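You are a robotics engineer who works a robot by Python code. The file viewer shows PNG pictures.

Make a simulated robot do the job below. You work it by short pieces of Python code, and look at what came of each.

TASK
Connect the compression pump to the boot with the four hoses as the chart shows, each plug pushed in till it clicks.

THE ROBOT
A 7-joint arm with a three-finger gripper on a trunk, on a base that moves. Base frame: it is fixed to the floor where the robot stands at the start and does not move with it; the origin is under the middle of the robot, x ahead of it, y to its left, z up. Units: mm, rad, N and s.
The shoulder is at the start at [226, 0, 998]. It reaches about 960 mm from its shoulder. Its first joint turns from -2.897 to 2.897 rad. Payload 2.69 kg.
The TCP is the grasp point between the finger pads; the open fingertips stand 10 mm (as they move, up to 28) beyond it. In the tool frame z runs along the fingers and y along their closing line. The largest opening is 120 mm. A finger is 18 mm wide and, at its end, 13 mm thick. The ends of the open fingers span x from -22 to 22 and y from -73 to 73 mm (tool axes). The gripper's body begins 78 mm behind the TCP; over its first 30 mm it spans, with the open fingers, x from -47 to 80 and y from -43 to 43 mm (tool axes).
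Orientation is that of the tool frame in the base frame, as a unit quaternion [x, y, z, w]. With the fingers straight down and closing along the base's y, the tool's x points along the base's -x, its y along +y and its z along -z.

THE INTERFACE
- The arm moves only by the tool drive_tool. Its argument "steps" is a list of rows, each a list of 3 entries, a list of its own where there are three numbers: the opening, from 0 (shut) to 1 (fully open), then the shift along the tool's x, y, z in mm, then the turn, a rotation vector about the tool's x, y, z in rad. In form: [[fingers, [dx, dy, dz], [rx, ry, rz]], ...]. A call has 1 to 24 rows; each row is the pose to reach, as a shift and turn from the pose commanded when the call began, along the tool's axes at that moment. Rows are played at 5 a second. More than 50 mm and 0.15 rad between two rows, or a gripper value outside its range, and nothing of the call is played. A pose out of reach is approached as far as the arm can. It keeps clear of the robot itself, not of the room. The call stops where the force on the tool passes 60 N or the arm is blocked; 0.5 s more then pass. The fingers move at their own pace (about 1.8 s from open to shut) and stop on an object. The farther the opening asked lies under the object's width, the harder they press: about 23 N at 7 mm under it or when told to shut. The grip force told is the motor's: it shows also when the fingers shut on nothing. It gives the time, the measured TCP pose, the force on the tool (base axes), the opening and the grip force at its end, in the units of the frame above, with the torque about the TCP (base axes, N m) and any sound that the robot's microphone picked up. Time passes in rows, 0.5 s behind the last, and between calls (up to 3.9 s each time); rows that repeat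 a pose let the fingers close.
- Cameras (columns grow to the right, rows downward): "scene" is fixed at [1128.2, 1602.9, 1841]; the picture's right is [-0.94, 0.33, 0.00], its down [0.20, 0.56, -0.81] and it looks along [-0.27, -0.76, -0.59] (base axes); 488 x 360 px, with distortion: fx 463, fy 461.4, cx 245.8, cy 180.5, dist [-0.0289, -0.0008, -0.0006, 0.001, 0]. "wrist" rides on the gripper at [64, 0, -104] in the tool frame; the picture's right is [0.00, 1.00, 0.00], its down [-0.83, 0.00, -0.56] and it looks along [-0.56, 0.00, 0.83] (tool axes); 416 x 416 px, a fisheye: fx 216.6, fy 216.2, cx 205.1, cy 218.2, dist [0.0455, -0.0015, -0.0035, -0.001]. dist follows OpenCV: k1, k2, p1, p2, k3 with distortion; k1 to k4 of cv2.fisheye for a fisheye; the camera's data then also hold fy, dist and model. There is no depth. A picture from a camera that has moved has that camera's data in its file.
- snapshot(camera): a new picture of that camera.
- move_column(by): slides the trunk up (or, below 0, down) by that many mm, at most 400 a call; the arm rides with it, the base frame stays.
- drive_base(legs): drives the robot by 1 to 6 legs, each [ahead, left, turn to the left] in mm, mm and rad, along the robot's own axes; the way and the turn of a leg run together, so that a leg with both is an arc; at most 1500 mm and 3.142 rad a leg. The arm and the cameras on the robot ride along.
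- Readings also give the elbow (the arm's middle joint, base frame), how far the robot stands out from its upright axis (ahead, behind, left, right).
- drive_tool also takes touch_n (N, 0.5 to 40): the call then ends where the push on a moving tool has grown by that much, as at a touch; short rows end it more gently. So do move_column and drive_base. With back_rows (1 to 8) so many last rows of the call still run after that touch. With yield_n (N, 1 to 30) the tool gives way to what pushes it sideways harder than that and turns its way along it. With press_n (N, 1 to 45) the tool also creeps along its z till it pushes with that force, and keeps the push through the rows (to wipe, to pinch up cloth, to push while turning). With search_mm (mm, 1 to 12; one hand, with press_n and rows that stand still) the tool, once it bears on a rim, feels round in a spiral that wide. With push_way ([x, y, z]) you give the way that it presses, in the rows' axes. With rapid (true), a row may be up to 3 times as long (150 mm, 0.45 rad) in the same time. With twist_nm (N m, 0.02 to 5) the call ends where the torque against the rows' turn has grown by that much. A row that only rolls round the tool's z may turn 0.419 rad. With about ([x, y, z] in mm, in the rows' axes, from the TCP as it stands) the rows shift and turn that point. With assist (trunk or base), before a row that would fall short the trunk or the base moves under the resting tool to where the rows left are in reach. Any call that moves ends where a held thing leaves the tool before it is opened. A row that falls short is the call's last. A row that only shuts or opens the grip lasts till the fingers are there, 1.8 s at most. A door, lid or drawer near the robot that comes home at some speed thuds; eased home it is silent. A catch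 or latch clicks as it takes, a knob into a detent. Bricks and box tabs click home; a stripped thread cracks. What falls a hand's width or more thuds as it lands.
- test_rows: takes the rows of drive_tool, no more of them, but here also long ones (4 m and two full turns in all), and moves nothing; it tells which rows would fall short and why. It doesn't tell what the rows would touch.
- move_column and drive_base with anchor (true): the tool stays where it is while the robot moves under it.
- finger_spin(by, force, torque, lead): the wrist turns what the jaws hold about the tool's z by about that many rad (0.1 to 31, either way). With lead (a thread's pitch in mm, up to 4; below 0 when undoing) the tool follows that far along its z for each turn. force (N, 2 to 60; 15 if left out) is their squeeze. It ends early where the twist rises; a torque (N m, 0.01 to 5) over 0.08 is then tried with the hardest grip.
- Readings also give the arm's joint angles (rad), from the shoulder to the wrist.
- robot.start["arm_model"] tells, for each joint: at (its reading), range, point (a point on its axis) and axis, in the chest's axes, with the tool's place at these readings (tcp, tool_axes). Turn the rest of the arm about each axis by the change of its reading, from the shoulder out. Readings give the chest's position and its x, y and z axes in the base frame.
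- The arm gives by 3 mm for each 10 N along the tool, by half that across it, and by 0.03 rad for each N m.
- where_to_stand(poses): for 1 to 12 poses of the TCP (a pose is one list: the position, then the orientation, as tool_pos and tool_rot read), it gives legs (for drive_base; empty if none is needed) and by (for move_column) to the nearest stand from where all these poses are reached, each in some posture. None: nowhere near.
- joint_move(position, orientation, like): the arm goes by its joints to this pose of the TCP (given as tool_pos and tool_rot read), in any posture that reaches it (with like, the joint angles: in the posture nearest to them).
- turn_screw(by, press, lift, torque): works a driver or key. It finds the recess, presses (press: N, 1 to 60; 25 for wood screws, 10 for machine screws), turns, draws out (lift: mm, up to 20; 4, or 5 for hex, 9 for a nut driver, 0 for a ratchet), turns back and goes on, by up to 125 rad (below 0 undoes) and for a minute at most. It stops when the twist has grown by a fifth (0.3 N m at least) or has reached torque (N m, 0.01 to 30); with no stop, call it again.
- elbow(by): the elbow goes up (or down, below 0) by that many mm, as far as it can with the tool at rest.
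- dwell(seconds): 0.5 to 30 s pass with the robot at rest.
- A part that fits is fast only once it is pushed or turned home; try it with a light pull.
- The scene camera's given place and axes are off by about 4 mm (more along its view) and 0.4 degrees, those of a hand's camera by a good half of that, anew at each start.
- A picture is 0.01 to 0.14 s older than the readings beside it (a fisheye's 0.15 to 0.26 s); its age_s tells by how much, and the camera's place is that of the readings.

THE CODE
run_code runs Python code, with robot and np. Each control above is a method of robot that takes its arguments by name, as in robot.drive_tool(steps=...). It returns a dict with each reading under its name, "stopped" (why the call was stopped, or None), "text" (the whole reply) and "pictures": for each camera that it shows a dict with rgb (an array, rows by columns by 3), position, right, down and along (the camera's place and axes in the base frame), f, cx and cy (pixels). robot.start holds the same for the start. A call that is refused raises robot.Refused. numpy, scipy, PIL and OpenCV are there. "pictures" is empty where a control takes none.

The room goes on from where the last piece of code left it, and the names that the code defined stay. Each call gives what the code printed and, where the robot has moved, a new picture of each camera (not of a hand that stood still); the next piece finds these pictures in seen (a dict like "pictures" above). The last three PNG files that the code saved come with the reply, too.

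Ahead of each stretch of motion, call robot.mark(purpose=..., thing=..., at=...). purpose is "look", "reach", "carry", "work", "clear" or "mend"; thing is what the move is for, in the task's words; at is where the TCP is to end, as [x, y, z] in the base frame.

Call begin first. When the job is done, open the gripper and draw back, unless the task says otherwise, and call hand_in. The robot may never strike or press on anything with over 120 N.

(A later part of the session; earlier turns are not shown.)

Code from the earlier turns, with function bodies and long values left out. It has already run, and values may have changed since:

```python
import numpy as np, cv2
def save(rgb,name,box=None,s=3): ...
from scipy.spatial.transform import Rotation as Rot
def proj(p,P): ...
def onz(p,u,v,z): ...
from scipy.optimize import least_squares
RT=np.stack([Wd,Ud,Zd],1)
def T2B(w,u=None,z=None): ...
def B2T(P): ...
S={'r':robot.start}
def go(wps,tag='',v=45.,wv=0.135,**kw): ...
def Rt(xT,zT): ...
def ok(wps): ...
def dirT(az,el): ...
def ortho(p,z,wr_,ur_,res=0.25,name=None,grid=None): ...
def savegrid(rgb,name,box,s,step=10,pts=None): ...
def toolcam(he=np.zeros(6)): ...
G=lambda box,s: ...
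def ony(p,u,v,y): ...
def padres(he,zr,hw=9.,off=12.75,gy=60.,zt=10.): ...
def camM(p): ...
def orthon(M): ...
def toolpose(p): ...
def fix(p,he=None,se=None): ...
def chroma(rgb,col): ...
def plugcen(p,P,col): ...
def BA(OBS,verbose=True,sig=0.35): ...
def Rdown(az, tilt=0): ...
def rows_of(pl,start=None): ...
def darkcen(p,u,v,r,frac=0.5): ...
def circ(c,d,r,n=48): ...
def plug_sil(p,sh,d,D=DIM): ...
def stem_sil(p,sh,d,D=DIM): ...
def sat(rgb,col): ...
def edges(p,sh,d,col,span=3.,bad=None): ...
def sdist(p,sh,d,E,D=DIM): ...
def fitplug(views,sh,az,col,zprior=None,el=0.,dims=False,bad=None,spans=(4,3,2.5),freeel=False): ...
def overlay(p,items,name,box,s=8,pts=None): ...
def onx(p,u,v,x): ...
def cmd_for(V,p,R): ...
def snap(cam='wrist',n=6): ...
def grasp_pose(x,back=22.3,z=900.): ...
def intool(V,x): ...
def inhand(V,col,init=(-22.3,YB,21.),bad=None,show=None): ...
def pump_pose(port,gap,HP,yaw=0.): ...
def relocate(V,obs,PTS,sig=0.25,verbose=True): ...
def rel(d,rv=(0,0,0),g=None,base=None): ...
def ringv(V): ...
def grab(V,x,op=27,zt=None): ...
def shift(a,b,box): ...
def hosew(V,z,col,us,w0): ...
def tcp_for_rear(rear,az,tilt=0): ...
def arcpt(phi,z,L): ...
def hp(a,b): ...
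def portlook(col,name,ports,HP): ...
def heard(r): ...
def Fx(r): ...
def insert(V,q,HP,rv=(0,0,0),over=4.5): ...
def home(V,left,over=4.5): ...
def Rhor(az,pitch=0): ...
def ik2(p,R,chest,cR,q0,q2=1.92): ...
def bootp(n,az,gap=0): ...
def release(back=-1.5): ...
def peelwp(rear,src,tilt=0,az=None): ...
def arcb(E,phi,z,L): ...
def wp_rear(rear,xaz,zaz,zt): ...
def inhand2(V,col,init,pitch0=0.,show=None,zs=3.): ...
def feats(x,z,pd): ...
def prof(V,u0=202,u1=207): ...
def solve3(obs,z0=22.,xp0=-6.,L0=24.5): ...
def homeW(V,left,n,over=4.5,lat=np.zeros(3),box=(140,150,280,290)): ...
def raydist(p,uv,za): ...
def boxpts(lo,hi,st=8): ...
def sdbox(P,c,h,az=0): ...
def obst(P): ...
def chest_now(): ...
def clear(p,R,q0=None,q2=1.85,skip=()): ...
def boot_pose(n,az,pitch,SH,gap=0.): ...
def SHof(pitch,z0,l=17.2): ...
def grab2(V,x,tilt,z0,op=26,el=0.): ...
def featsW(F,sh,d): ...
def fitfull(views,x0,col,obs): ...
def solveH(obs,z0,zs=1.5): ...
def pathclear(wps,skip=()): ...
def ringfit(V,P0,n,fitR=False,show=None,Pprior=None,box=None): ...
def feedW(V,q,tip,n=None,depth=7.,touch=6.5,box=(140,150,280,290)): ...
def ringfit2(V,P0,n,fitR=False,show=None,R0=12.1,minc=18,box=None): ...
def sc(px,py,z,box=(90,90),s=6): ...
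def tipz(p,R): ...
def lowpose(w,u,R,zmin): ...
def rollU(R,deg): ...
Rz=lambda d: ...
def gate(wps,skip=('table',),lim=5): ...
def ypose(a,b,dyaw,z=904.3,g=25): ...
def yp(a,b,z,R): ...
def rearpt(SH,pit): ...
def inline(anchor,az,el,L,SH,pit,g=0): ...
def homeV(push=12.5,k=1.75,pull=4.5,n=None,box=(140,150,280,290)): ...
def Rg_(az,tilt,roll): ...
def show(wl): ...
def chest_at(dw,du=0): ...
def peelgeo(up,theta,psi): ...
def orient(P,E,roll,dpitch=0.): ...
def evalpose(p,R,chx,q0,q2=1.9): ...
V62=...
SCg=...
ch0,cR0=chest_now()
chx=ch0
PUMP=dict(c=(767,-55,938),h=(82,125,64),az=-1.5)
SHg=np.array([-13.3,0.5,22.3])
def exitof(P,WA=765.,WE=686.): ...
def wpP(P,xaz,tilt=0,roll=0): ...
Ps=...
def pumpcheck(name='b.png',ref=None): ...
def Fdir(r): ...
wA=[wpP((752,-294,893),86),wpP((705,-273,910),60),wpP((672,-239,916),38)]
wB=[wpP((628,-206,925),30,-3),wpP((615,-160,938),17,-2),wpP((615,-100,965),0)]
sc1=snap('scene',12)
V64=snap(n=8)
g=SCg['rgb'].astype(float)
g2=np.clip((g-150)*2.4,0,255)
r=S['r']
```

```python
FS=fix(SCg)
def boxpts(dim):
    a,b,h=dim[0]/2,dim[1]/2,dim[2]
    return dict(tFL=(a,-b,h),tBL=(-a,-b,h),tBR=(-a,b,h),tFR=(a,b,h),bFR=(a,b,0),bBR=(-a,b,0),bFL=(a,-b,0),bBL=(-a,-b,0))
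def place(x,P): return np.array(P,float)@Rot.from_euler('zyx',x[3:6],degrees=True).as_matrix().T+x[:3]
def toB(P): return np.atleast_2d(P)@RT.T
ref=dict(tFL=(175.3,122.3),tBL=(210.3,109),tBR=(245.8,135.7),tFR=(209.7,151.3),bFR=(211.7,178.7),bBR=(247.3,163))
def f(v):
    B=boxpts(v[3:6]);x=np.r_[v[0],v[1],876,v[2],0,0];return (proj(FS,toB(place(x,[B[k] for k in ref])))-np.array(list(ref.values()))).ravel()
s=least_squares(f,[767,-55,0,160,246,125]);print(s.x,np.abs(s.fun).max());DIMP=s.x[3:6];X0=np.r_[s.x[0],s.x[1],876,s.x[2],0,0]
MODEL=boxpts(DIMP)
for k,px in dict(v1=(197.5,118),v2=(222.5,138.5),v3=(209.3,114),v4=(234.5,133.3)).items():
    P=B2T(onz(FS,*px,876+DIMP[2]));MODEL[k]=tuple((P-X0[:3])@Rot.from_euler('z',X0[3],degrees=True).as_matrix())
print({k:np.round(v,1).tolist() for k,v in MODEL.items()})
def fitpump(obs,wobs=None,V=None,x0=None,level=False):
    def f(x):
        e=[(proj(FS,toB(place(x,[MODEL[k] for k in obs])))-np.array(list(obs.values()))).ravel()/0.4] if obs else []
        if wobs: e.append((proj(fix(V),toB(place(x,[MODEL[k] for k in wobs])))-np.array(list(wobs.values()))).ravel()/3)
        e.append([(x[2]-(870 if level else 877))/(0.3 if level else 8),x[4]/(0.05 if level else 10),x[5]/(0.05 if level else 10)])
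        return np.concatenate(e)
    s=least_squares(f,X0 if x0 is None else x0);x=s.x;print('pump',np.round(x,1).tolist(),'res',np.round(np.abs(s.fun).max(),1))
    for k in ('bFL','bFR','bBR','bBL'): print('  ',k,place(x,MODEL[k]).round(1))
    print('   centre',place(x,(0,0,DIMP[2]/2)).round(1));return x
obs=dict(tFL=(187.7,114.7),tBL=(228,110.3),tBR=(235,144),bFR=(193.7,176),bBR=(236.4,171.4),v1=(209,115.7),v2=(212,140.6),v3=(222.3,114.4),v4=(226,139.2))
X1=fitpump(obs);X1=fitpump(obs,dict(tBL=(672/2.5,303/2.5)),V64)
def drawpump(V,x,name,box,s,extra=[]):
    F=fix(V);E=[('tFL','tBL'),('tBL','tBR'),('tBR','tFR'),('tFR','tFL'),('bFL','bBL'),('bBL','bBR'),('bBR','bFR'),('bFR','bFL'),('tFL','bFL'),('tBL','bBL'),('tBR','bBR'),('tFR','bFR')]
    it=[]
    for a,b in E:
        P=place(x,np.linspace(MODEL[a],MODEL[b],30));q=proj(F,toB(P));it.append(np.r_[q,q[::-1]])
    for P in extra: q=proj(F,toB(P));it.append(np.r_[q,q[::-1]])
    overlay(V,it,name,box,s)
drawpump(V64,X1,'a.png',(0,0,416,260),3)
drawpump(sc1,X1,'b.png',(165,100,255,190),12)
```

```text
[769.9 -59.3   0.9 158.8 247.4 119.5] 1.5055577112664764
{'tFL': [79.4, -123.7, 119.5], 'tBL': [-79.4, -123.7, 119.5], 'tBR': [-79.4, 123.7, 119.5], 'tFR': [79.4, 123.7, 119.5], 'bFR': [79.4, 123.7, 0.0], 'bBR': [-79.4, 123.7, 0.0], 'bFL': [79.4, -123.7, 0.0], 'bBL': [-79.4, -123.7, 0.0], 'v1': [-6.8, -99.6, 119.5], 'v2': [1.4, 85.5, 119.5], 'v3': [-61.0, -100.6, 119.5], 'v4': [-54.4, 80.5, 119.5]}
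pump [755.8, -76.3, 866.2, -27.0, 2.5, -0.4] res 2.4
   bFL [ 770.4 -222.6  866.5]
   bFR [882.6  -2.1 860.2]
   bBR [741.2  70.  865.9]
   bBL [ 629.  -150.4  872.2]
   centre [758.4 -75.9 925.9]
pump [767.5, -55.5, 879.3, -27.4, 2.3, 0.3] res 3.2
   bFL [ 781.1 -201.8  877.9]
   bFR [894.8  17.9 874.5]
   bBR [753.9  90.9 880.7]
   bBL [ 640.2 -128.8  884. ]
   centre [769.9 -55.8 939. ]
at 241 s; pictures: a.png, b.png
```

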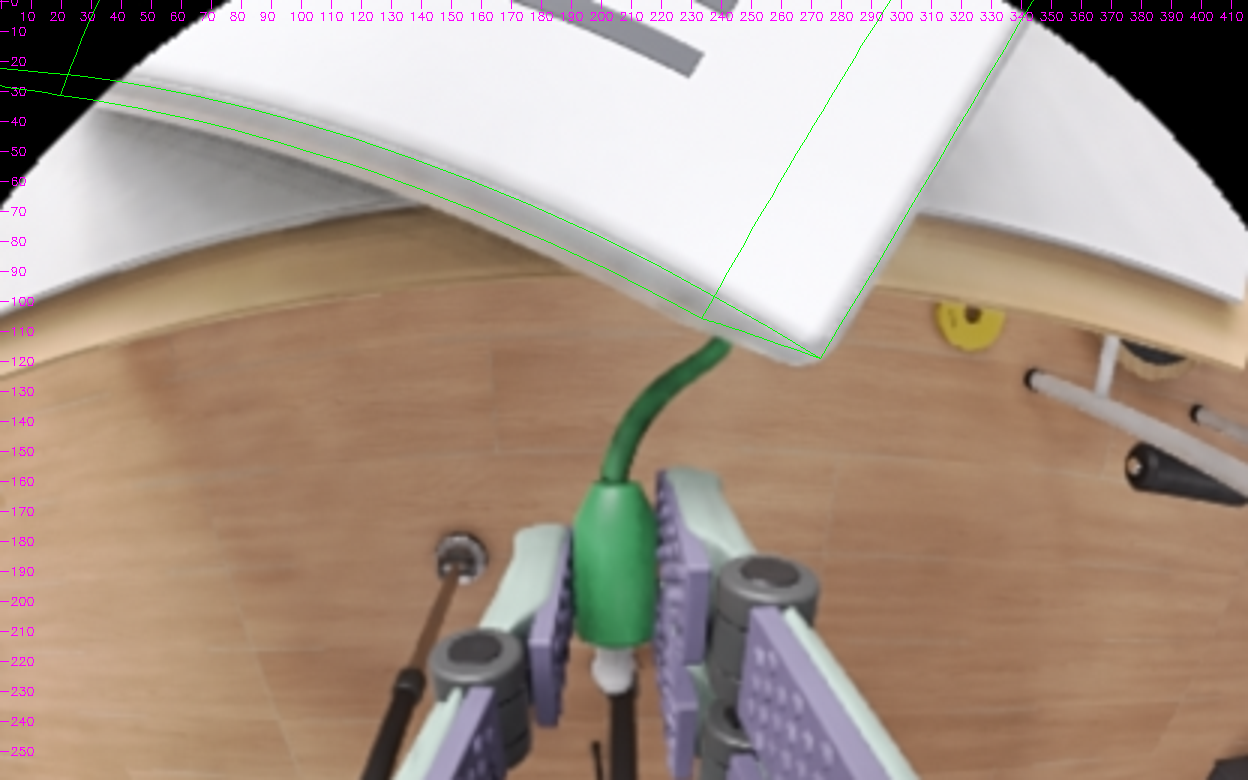

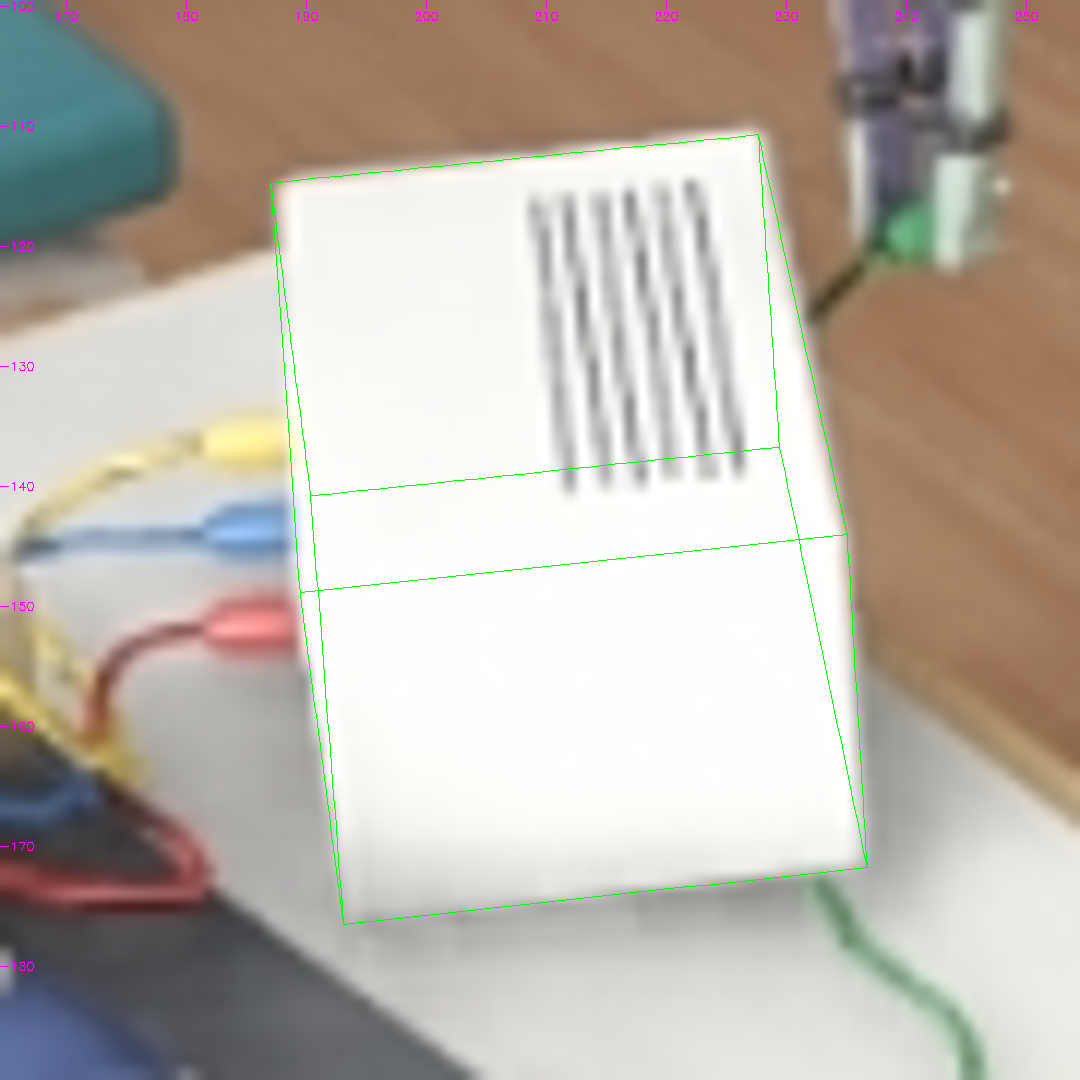

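```python
def setpump(x,grow=2):
    global PUMP
    c=place(x,(0,0,DIMP[2]/2));PUMP=dict(c=tuple(c),h=(DIMP[0]/2+grow+2,DIMP[1]/2+grow,DIMP[2]/2+6),az=x[3])
X1=np.array([765,-57,878,-27.4,2.3,0]);setpump(X1)
w1=[wpP((588,-122,945),8),wpP((564,-150,910),20),wpP((562,-168,868),27)]
B_=np.array([765,-50.])
w2=[wpP((B_[0]+232*np.cos(np.radians(a)),B_[1]+232*np.sin(np.radians(a)),867),a-180) for a in (195,182,168,155)]
q=np.array(S['r']['joint angles'])
for w in w1+w2:
    q,e,m,c,arm=evalpose(w[0],w[1],ch0,q,1.85);print(B2T(w[0]),np.round(q,2).tolist(),round(e,1),round(m,2),c,arm)
if gate(w1+w2,skip=(),lim=10):
    robot.mark(purpose='mend',thing='green hose hooked round the pump corner: lower it to pass under',at=[float(v) for v in w1[-1][0]])
    r=go(w1,'lower',v=20);Fdir(r)
    V65=snap(n=3);save(V65['rgb'],'a.png',None,2.5);sc2=pumpcheck(ref=sc1)
```

```text
[ 566.9 -124.5  967.3] [-0.72, 1.85, 1.21, 2.23, 1.13, 1.67, -1.72] 0.0 0.31 ('pump', 44) 161
[ 543.9 -156.8  932.3] [-0.63, 1.85, 1.29, 2.29, 1.18, 1.59, -2.05] 0.0 0.28 ('pump', 14) 136
[ 542.9 -177.2  890.3] [-0.56, 1.85, 1.43, 2.29, 1.27, 1.49, -2.22] 0.0 0.27 ('pump', 19) 103
[ 520.3 -115.1  889.3] [-0.77, 1.85, 1.37, 2.45, 1.24, 1.48, -1.95] 0.0 0.11 ('pump', 33) 118
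[511.9 -58.3 889.3] [-1.0, 1.85, 1.33, 2.54, 1.21, 1.47, -1.6] 0.0 0.02 ('pump', 59) 137
[517.4   3.1 889.3] [-1.25, 1.85, 1.31, 2.57, 1.21, 1.47, -1.13] 0.0 -0.0 ('pump', 79) 156
[535.7  57.5 889.3] [-1.42, 1.85, 1.34, 2.52, 1.22, 1.48, -0.67] 0.0 0.05 ('pump', 89) 163
path clearance [('pump', 15), ('table', 91), ('pump/arm', 110)]
test: every row is in reach
stop: None | T [ 542.4 -177.1  892. ] | F(T) [ 0.2  0.4 -0.2] | tq [-0.01, -0.02, -0.03] | gap 18.0 22.9 | q [-0.569, 1.906, 1.438, 2.3, 1.237, 1.442, -2.208] | elbow [ 565.7  184.3 1160.9]
   >> joints allow a turn about the tool's z of: [5.236, -0.873]
|F| 0.5 toward az 60 el -26
port4 [0.0, -0.0] vents [-0.03, 1.271] band [-0.06, 0.127] right edge [0.0, -0.0] green+ [0.135, -0.246]
at 244 s; pictures: scene, wrist, a.png, b.png
```

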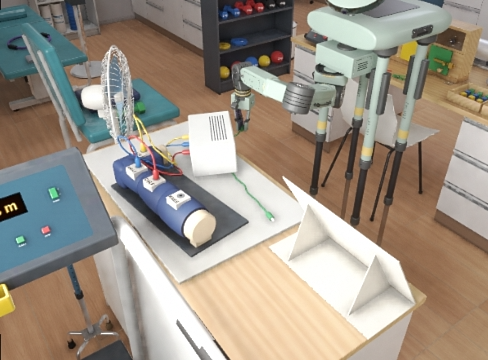

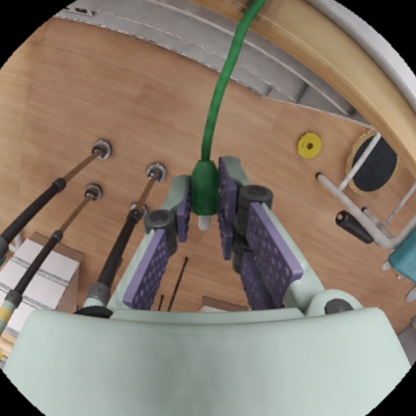

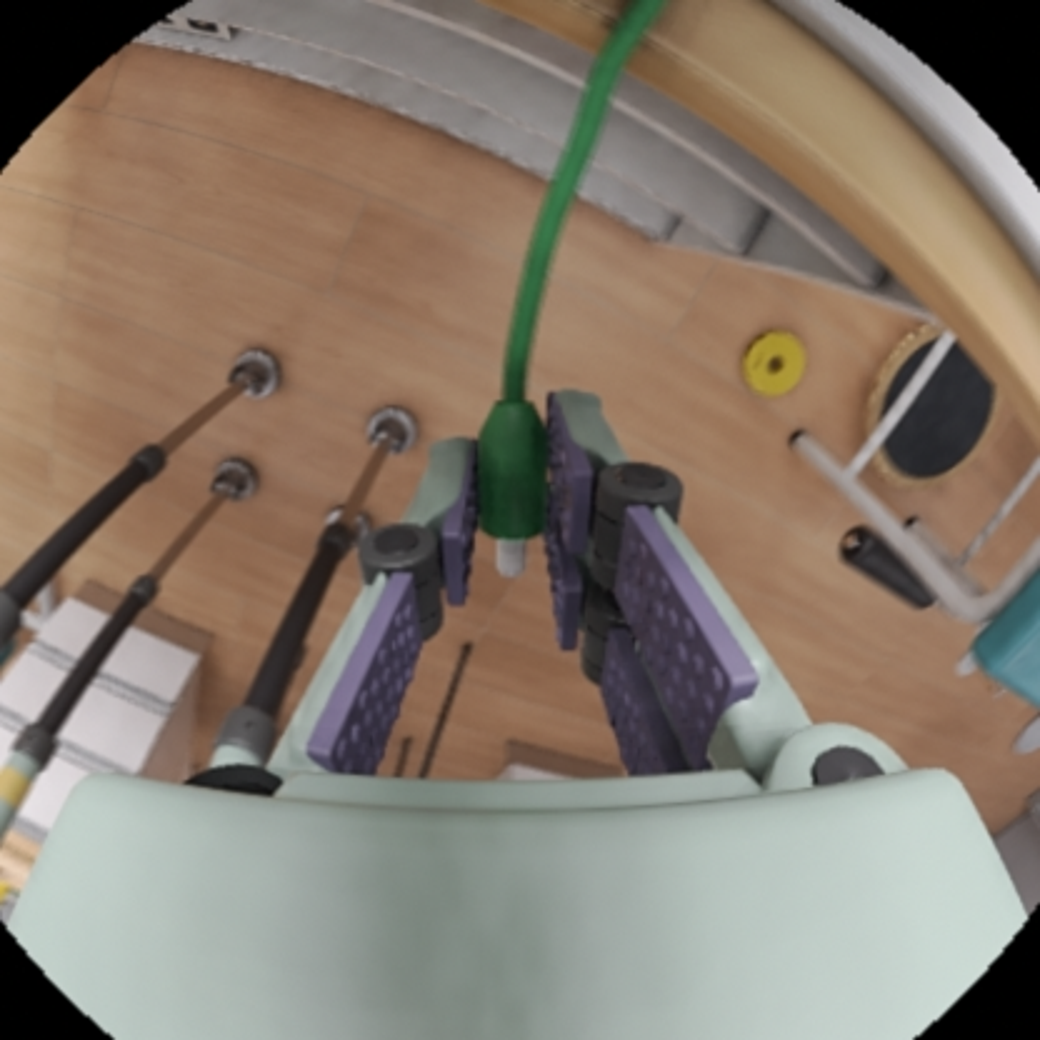

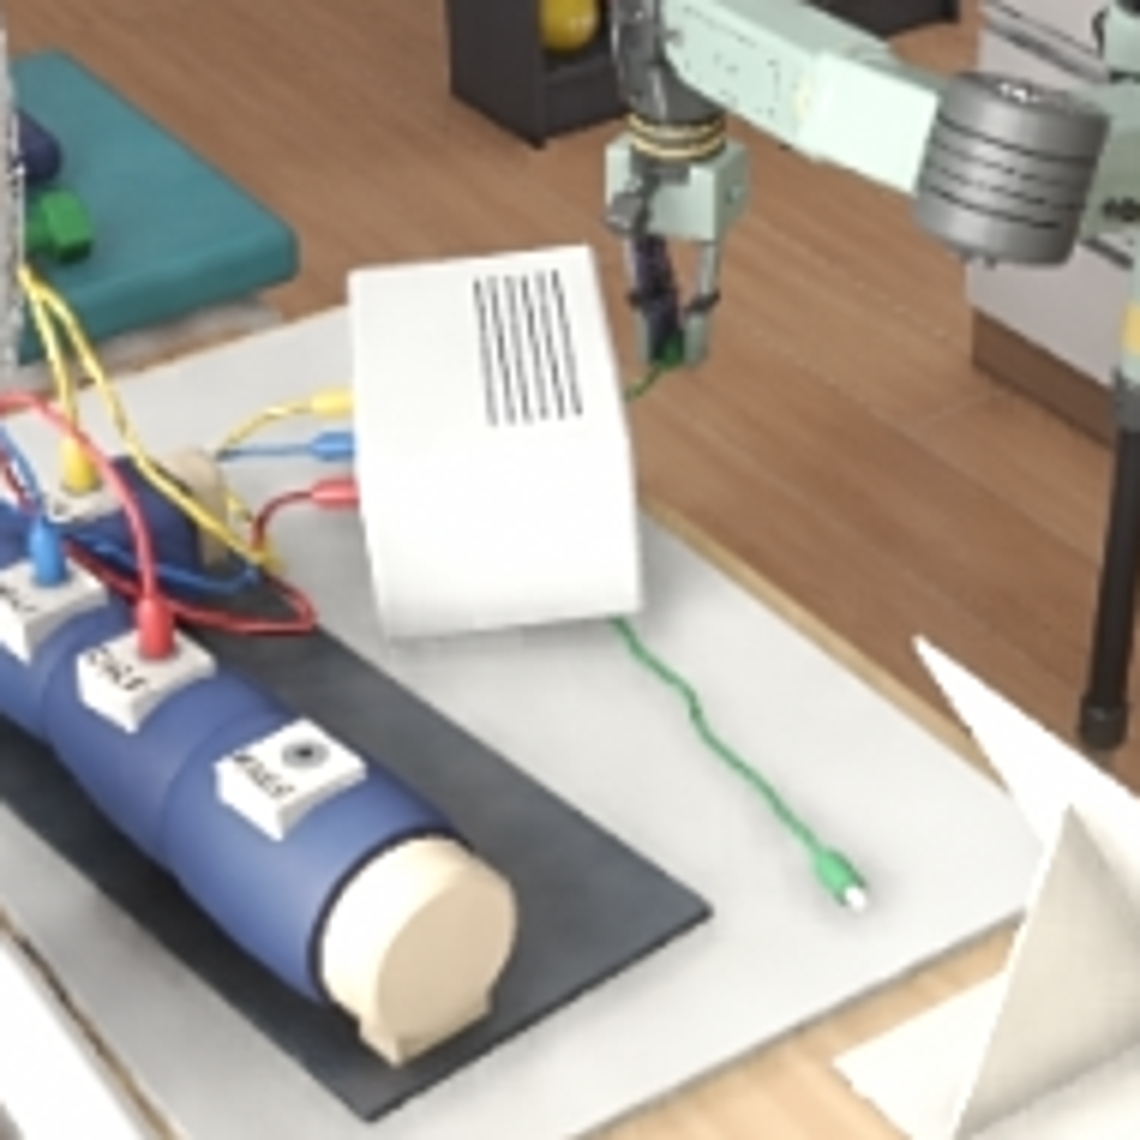

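```python
V65=snap(n=8);F65=fix(V65)
for a,b in ((515,395),(528,300),(556,205),(592,110),(625,40),(655,0)): print([B2T(onz(F65,a/2.5-.3,b/2.5-.3,z)).round(1).tolist() for z in (862,870,878)])
for a,b in ((500,0),(620,55),(800,170),(1000,380),(830,0),(1030,200)): print('edge',B2T(onz(F65,a/2.5-.3,b/2.5-.3,858)).round(1))
ortho(F65,870,(520,720),(-260,-80),0.2,'a.png',10)
# the earlier picture with the hose hooked
F64=fix(V64)
for a,b in ((515,395),(528,352),(560,315),(605,288)): print([B2T(onz(F64,a/2.5-.3,b/2.5-.3,z)).round(0).tolist() for z in (960,940,920,900,880)])
savegrid(np.clip(V62['rgb'],0,255),'b.png',(90,0,340,60),5,10)
```

```text
[[561.6, -170.3, 862.0], [563.9, -169.1, 870.0], [566.1, -167.9, 878.0]]
[[584.7, -162.0, 862.0], [585.6, -161.3, 870.0], [586.5, -160.6, 878.0]]
[[608.0, -157.2, 862.0], [607.5, -156.7, 870.0], [607.0, -156.3, 878.0]]
[[631.9, -153.6, 862.0], [630.0, -153.4, 870.0], [628.1, -153.2, 878.0]]
[[651.2, -151.9, 862.0], [648.1, -151.8, 870.0], [645.0, -151.7, 878.0]]
[[664.5, -152.8, 862.0], [660.6, -152.6, 870.0], [656.7, -152.4, 878.0]]
edge [ 648.  -122.5  858. ]
edge [ 648.7 -152.8  858. ]
edge [ 650.1 -204.7  858. ]
edge [ 649.1 -305.8  858. ]
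edge [ 697.5 -188.3  858. ]
edge [ 701.5 -274.9  858. ]
[[614.0, -103.0, 960.0], [607.0, -103.0, 940.0], [601.0, -103.0, 920.0], [594.0, -103.0, 900.0], [588.0, -103.0, 880.0]]
[[625.0, -106.0, 960.0], [620.0, -106.0, 940.0], [615.0, -107.0, 920.0], [610.0, -108.0, 900.0], [605.0, -108.0, 880.0]]
[[634.0, -113.0, 960.0], [631.0, -115.0, 940.0], [627.0, -117.0, 920.0], [624.0, -119.0, 900.0], [620.0, -121.0, 880.0]]
[[641.0, -124.0, 960.0], [638.0, -127.0, 940.0], [636.0, -131.0, 920.0], [634.0, -134.0, 900.0], [631.0, -137.0, 880.0]]
at 244 s; pictures: a.png, b.png
```

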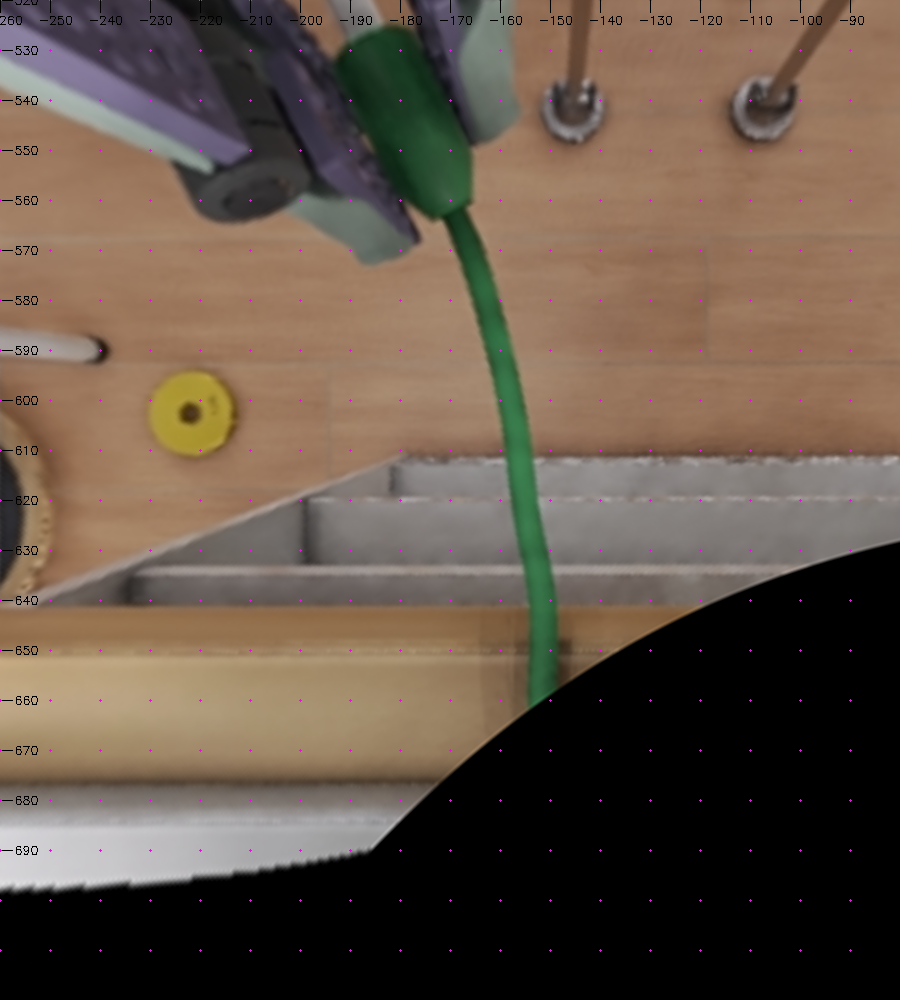

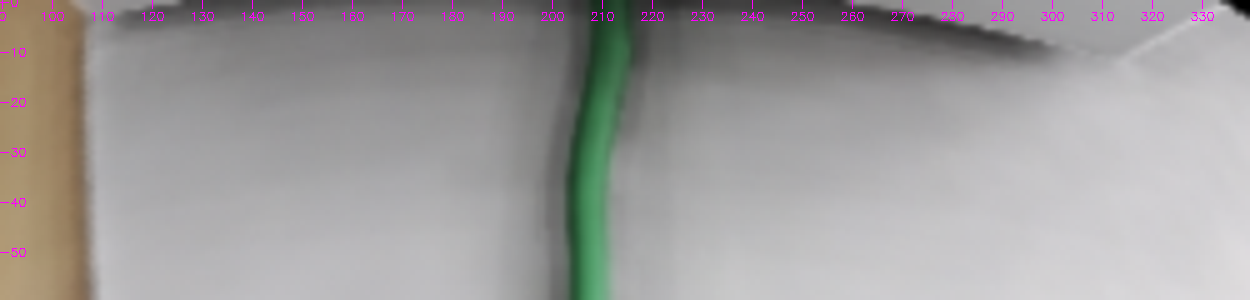

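```python
w2=[wpP((556,-120,867),12),wpP((550,-60,867),-5),wpP((550,-10,867),-20)]
if gate(w2,skip=(),lim=10):
    r=go(w2,'sweep low',v=14,touch_n=5);Fdir(r)
    V66=snap(n=4);save(V66['rgb'],'a.png',None,2.5);sc2=pumpcheck(ref=sc1)
```

```text
path clearance [('pump', 13), ('table', 86), ('pump/arm', 106)]
test: every row is in reach
stop: None | T [528.9  -2.5 891.7] | F(T) [ 2.1 -0.9  0.6] | tq [-0.0, -0.11, 0.0] | gap 17.6 23.2 | q [-1.162, 1.67, 1.267, 2.534, 1.265, 1.656, -1.051] | elbow [ 435.8  343.3 1086.5]
   >> joints allow a turn about the tool's z of: [4.014, -2.094]
|F| 2.4 toward az -23 el 15
port4 [0.0, 0.12] vents [-0.067, 0.511] band [-0.108, 0.156] right edge [0.0, -0.0] green+ [0.318, -0.169]
at 252 s; pictures: scene, wrist, a.png, b.png
```

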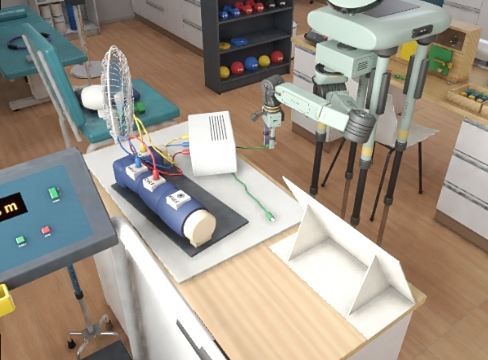

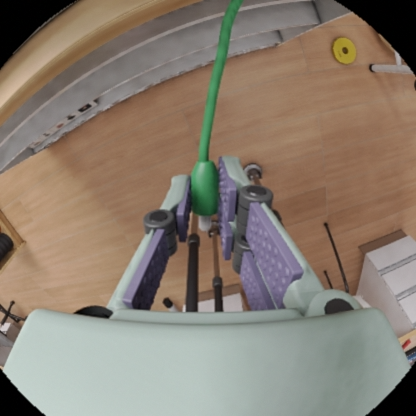

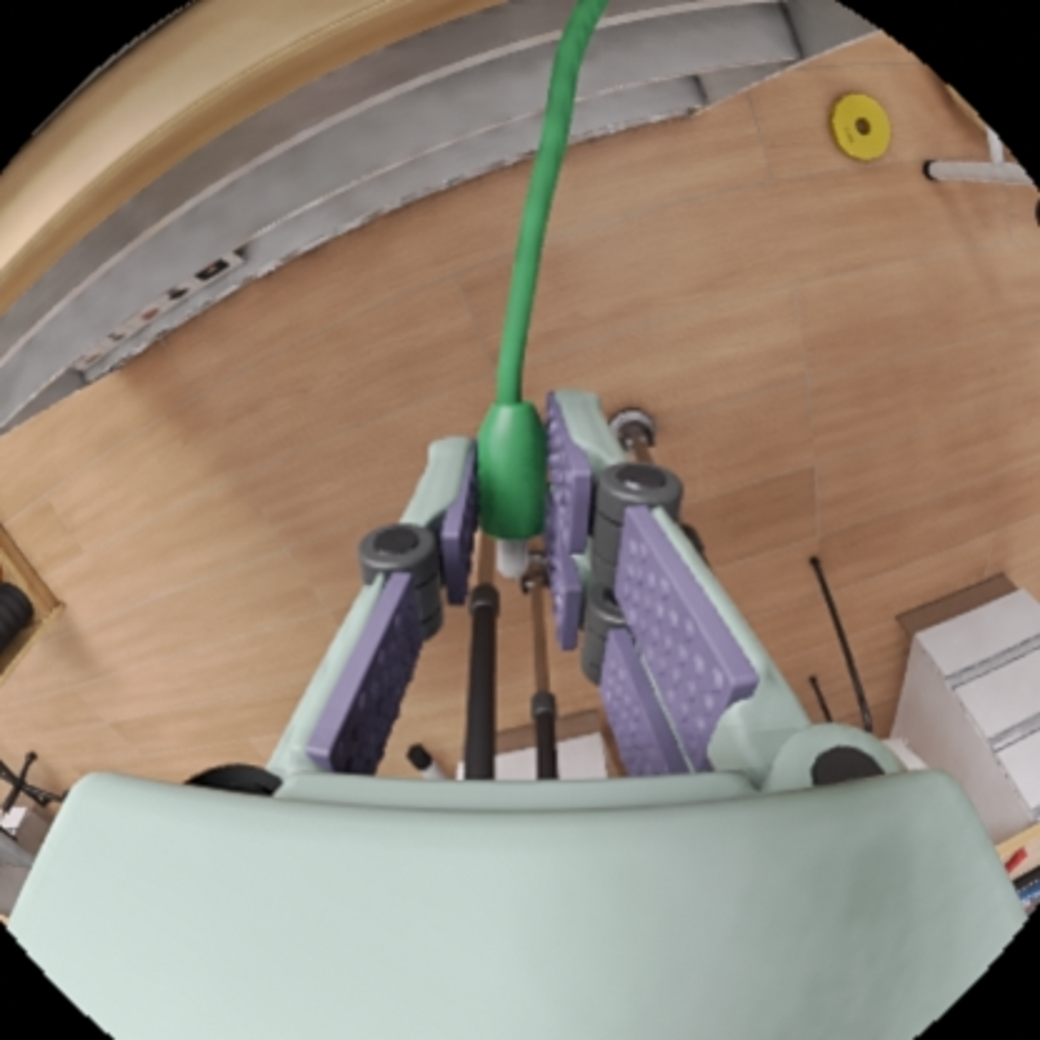

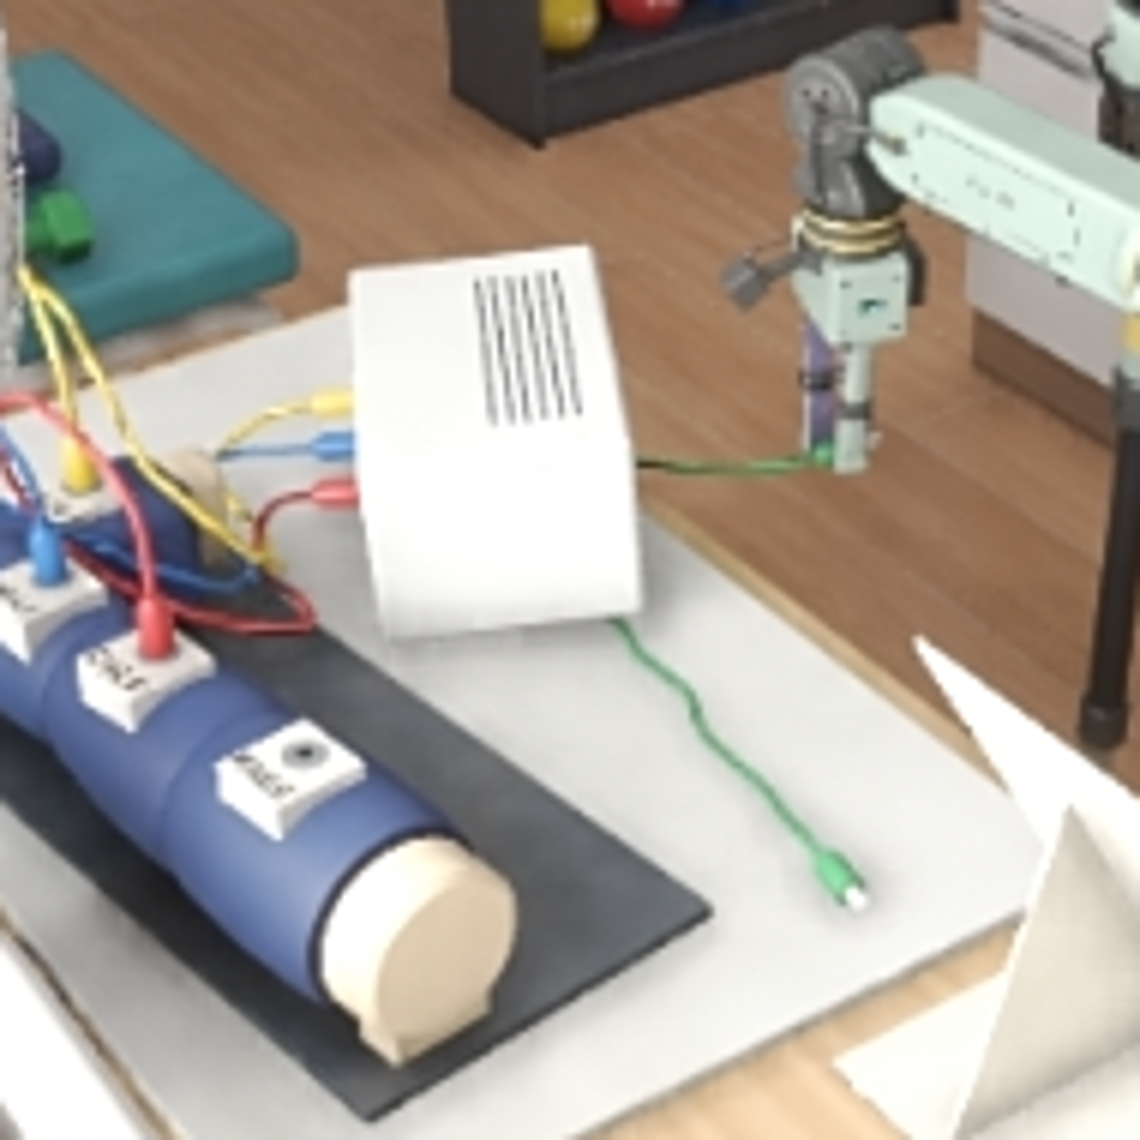

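```python
def pumpmove(ref,sc_):
    out={}
    for k,b in dict(BL=(220,106,232,116),FL=(184,111,196,119),BR=(228,166,240,171),FR=(188,168,200,180),plugs=(178,132,190,156)).items(): out[k]=np.round(shift(ref,sc_,b)[:2],1).tolist()
    print(out)
w2=[wpP((551,35,868),-35),wpP((556,75,869),-42)]
if gate(w2,skip=(),lim=10):
    robot.mark(purpose='work',thing='draw the green hose out from under the pump',at=[float(v) for v in wpP((690,180,1120),-57,0,25)[0]])
    r=go(w2,'sweep low',v=12,touch_n=4);Fdir(r)
    V67=snap(n=4);save(V67['rgb'],'a.png',None,2.5);sc2=pumpcheck(ref=sc1);pumpmove(sc1,sc2)
    F_=fix(V67)
```

```text
path clearance [('pump', 68), ('table', 83), ('pump/arm', 147)]
test: every row is in reach
stop: stopped in row 7: the force on the tool changed by as much as was asked; the commanded pose now lies on the row's line, as far along as the tool got | T [536.9  51.1 893.9] | F(T) [ 2.9 -1.5  0.5] | tq [-0.05, -0.06, 0.04] | gap 17.6 23.4 | q [-1.349, 1.632, 1.257, 2.517, 1.279, 1.689, -0.579] | elbow [ 373.1  369.9 1072.3]
   >> joints allow a turn about the tool's z of: [3.665, -2.269]
   >> stopped in row 7: the force on the tool changed by as much as was asked; the commanded pose now lies on the row's line, as far along as the tool got
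|F| 3.3 toward az -28 el 9
port4 [0.001, 0.233] vents [0.061, 1.941] band [-0.154, 0.492] right edge [-0.006, -0.055] green+ [0.082, -0.214]
{'BL': [0.0, 0.0], 'FL': [-0.0, 0.3], 'BR': [0.0, -0.1], 'FR': [0.0, -0.0], 'plugs': [0.0, 0.2]}
at 256 s; pictures: scene, wrist, a.png, b.png
```

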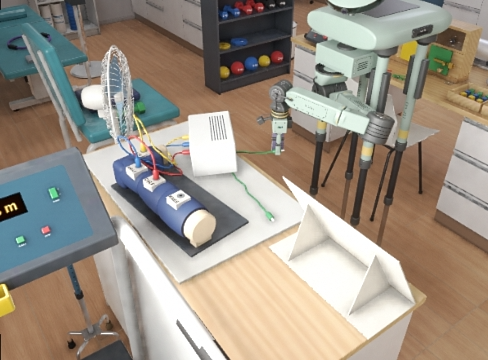

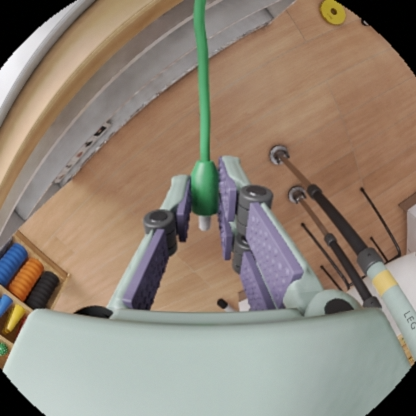

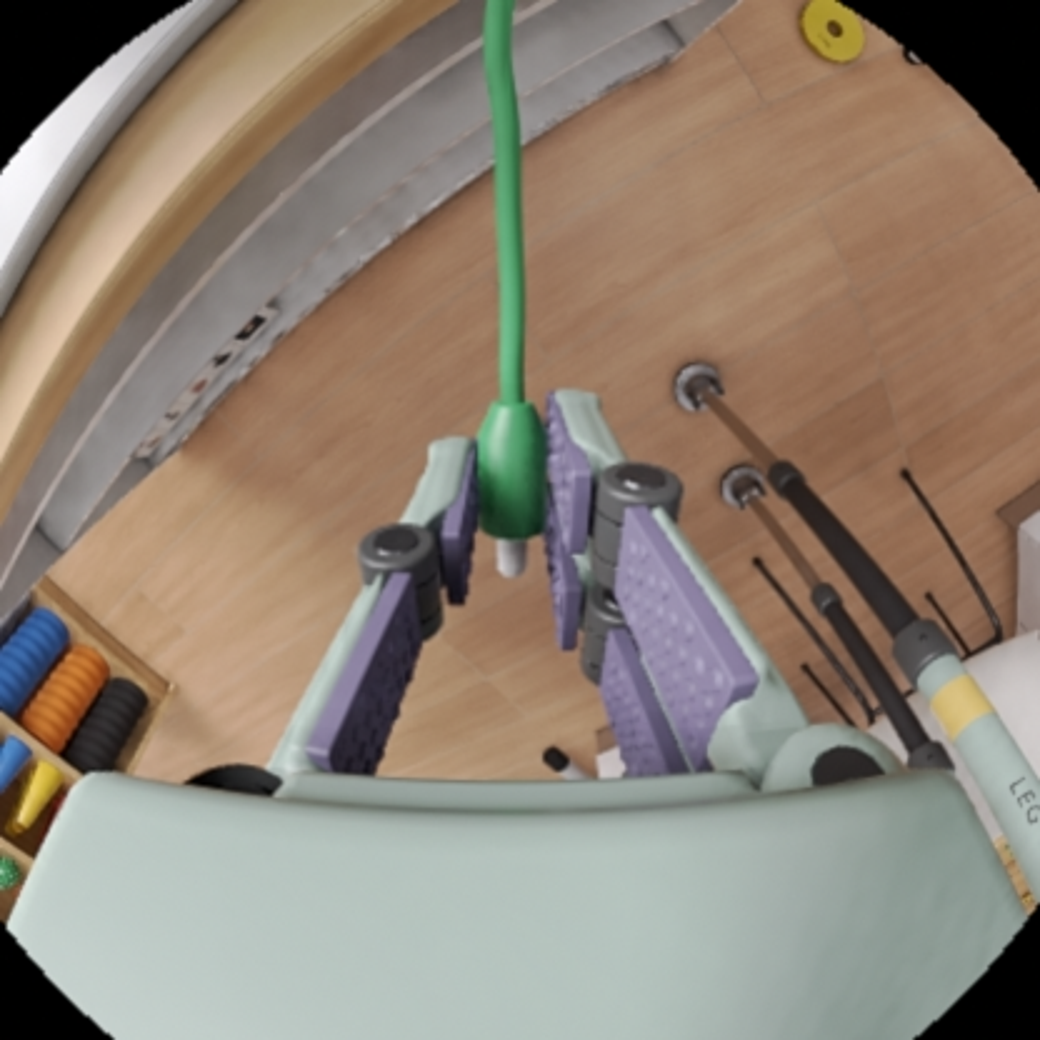

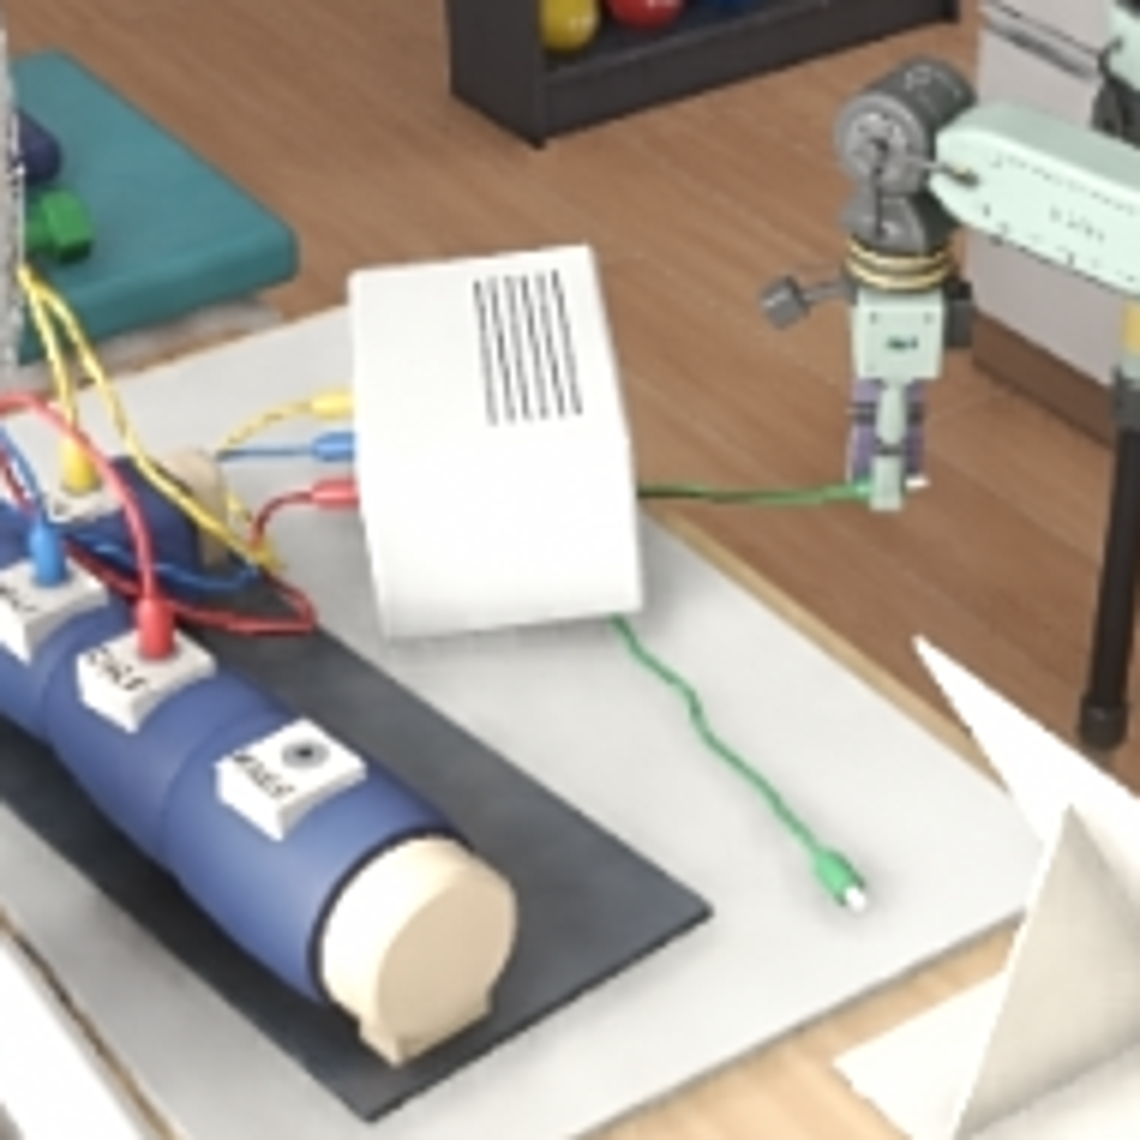

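```python
E=np.array([679,-46,878.])
def sl(az,el,L,roll=0,tilt=0): return wpP(E+dirT(az,el)*L,az-180,tilt,roll)
w3=[sl(146,22,149),sl(144,45,148),sl(140,65,149,4)]
w4=[sl(134,66,195,12)]
q=np.array(S['r']['joint angles'])
for w in w3+w4:
    q,e,m,c,arm=evalpose(w[0],w[1],ch0,q,1.85);print(B2T(w[0]),np.round(q,2).tolist(),round(e,1),round(m,2),c,arm)
if gate(w3+w4,skip=(),lim=10):
    r=go(w3,'swing up',v=28,quiet=True)
    r=go(w4,'draw',v=9,touch_n=16);Fdir(r)
    V68=snap(n=4);save(V68['rgb'],'a.png',None,2.5);sc2=pumpcheck(ref=sc1);pumpmove(sc1,sc2)
```

```text
[547.2  43.5 956.1] [-1.34, 1.85, 1.15, 2.41, 1.07, 1.63, -0.55] 0.0 0.16 ('pump', 79) 196
[ 577.5   28.4 1005. ] [-1.21, 1.85, 1.07, 2.25, 1.03, 1.76, -0.54] 0.0 0.25 ('pump', 90) 218
[ 613.8    7.3 1035.3] [-1.03, 1.85, 1.04, 2.12, 1.1, 1.88, -0.52] 0.0 0.13 ('pump', 79) 229
[ 606.2   23.4 1078.1] [-1.0, 1.85, 0.91, 2.12, 1.15, 2.04, -0.45] 0.0 -0.03 ('pump', 125) 268
path clearance [('pump', 77), ('table', 95), ('pump/arm', 170)]
test: every row is in reach
stop: None | T [ 606.2   25.1 1080.7] | F(T) [ 1.7 -1.6 -7. ] | tq [0.1, 0.12, 0.03] | gap 17.6 23.0 | q [-1.124, 2.005, 0.963, 2.119, 1.065, 1.876, -0.356] | elbow [ 427.4  306.  1209.9]
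   >> joints allow a turn about the tool's z of: [3.316, -0.524]
|F| 7.4 toward az -43 el -71
port4 [0.0, -0.031] vents [-0.058, 0.35] band [0.001, 0.167] right edge [0.014, -0.052] green+ [0.0, -0.382]
{'BL': [-0.0, 0.1], 'FL': [0.1, 0.3], 'BR': [0.0, -1.0], 'FR': [-0.0, -0.0], 'plugs': [-0.0, 0.2]}
at 262 s; pictures: scene, wrist, a.png, b.png
```

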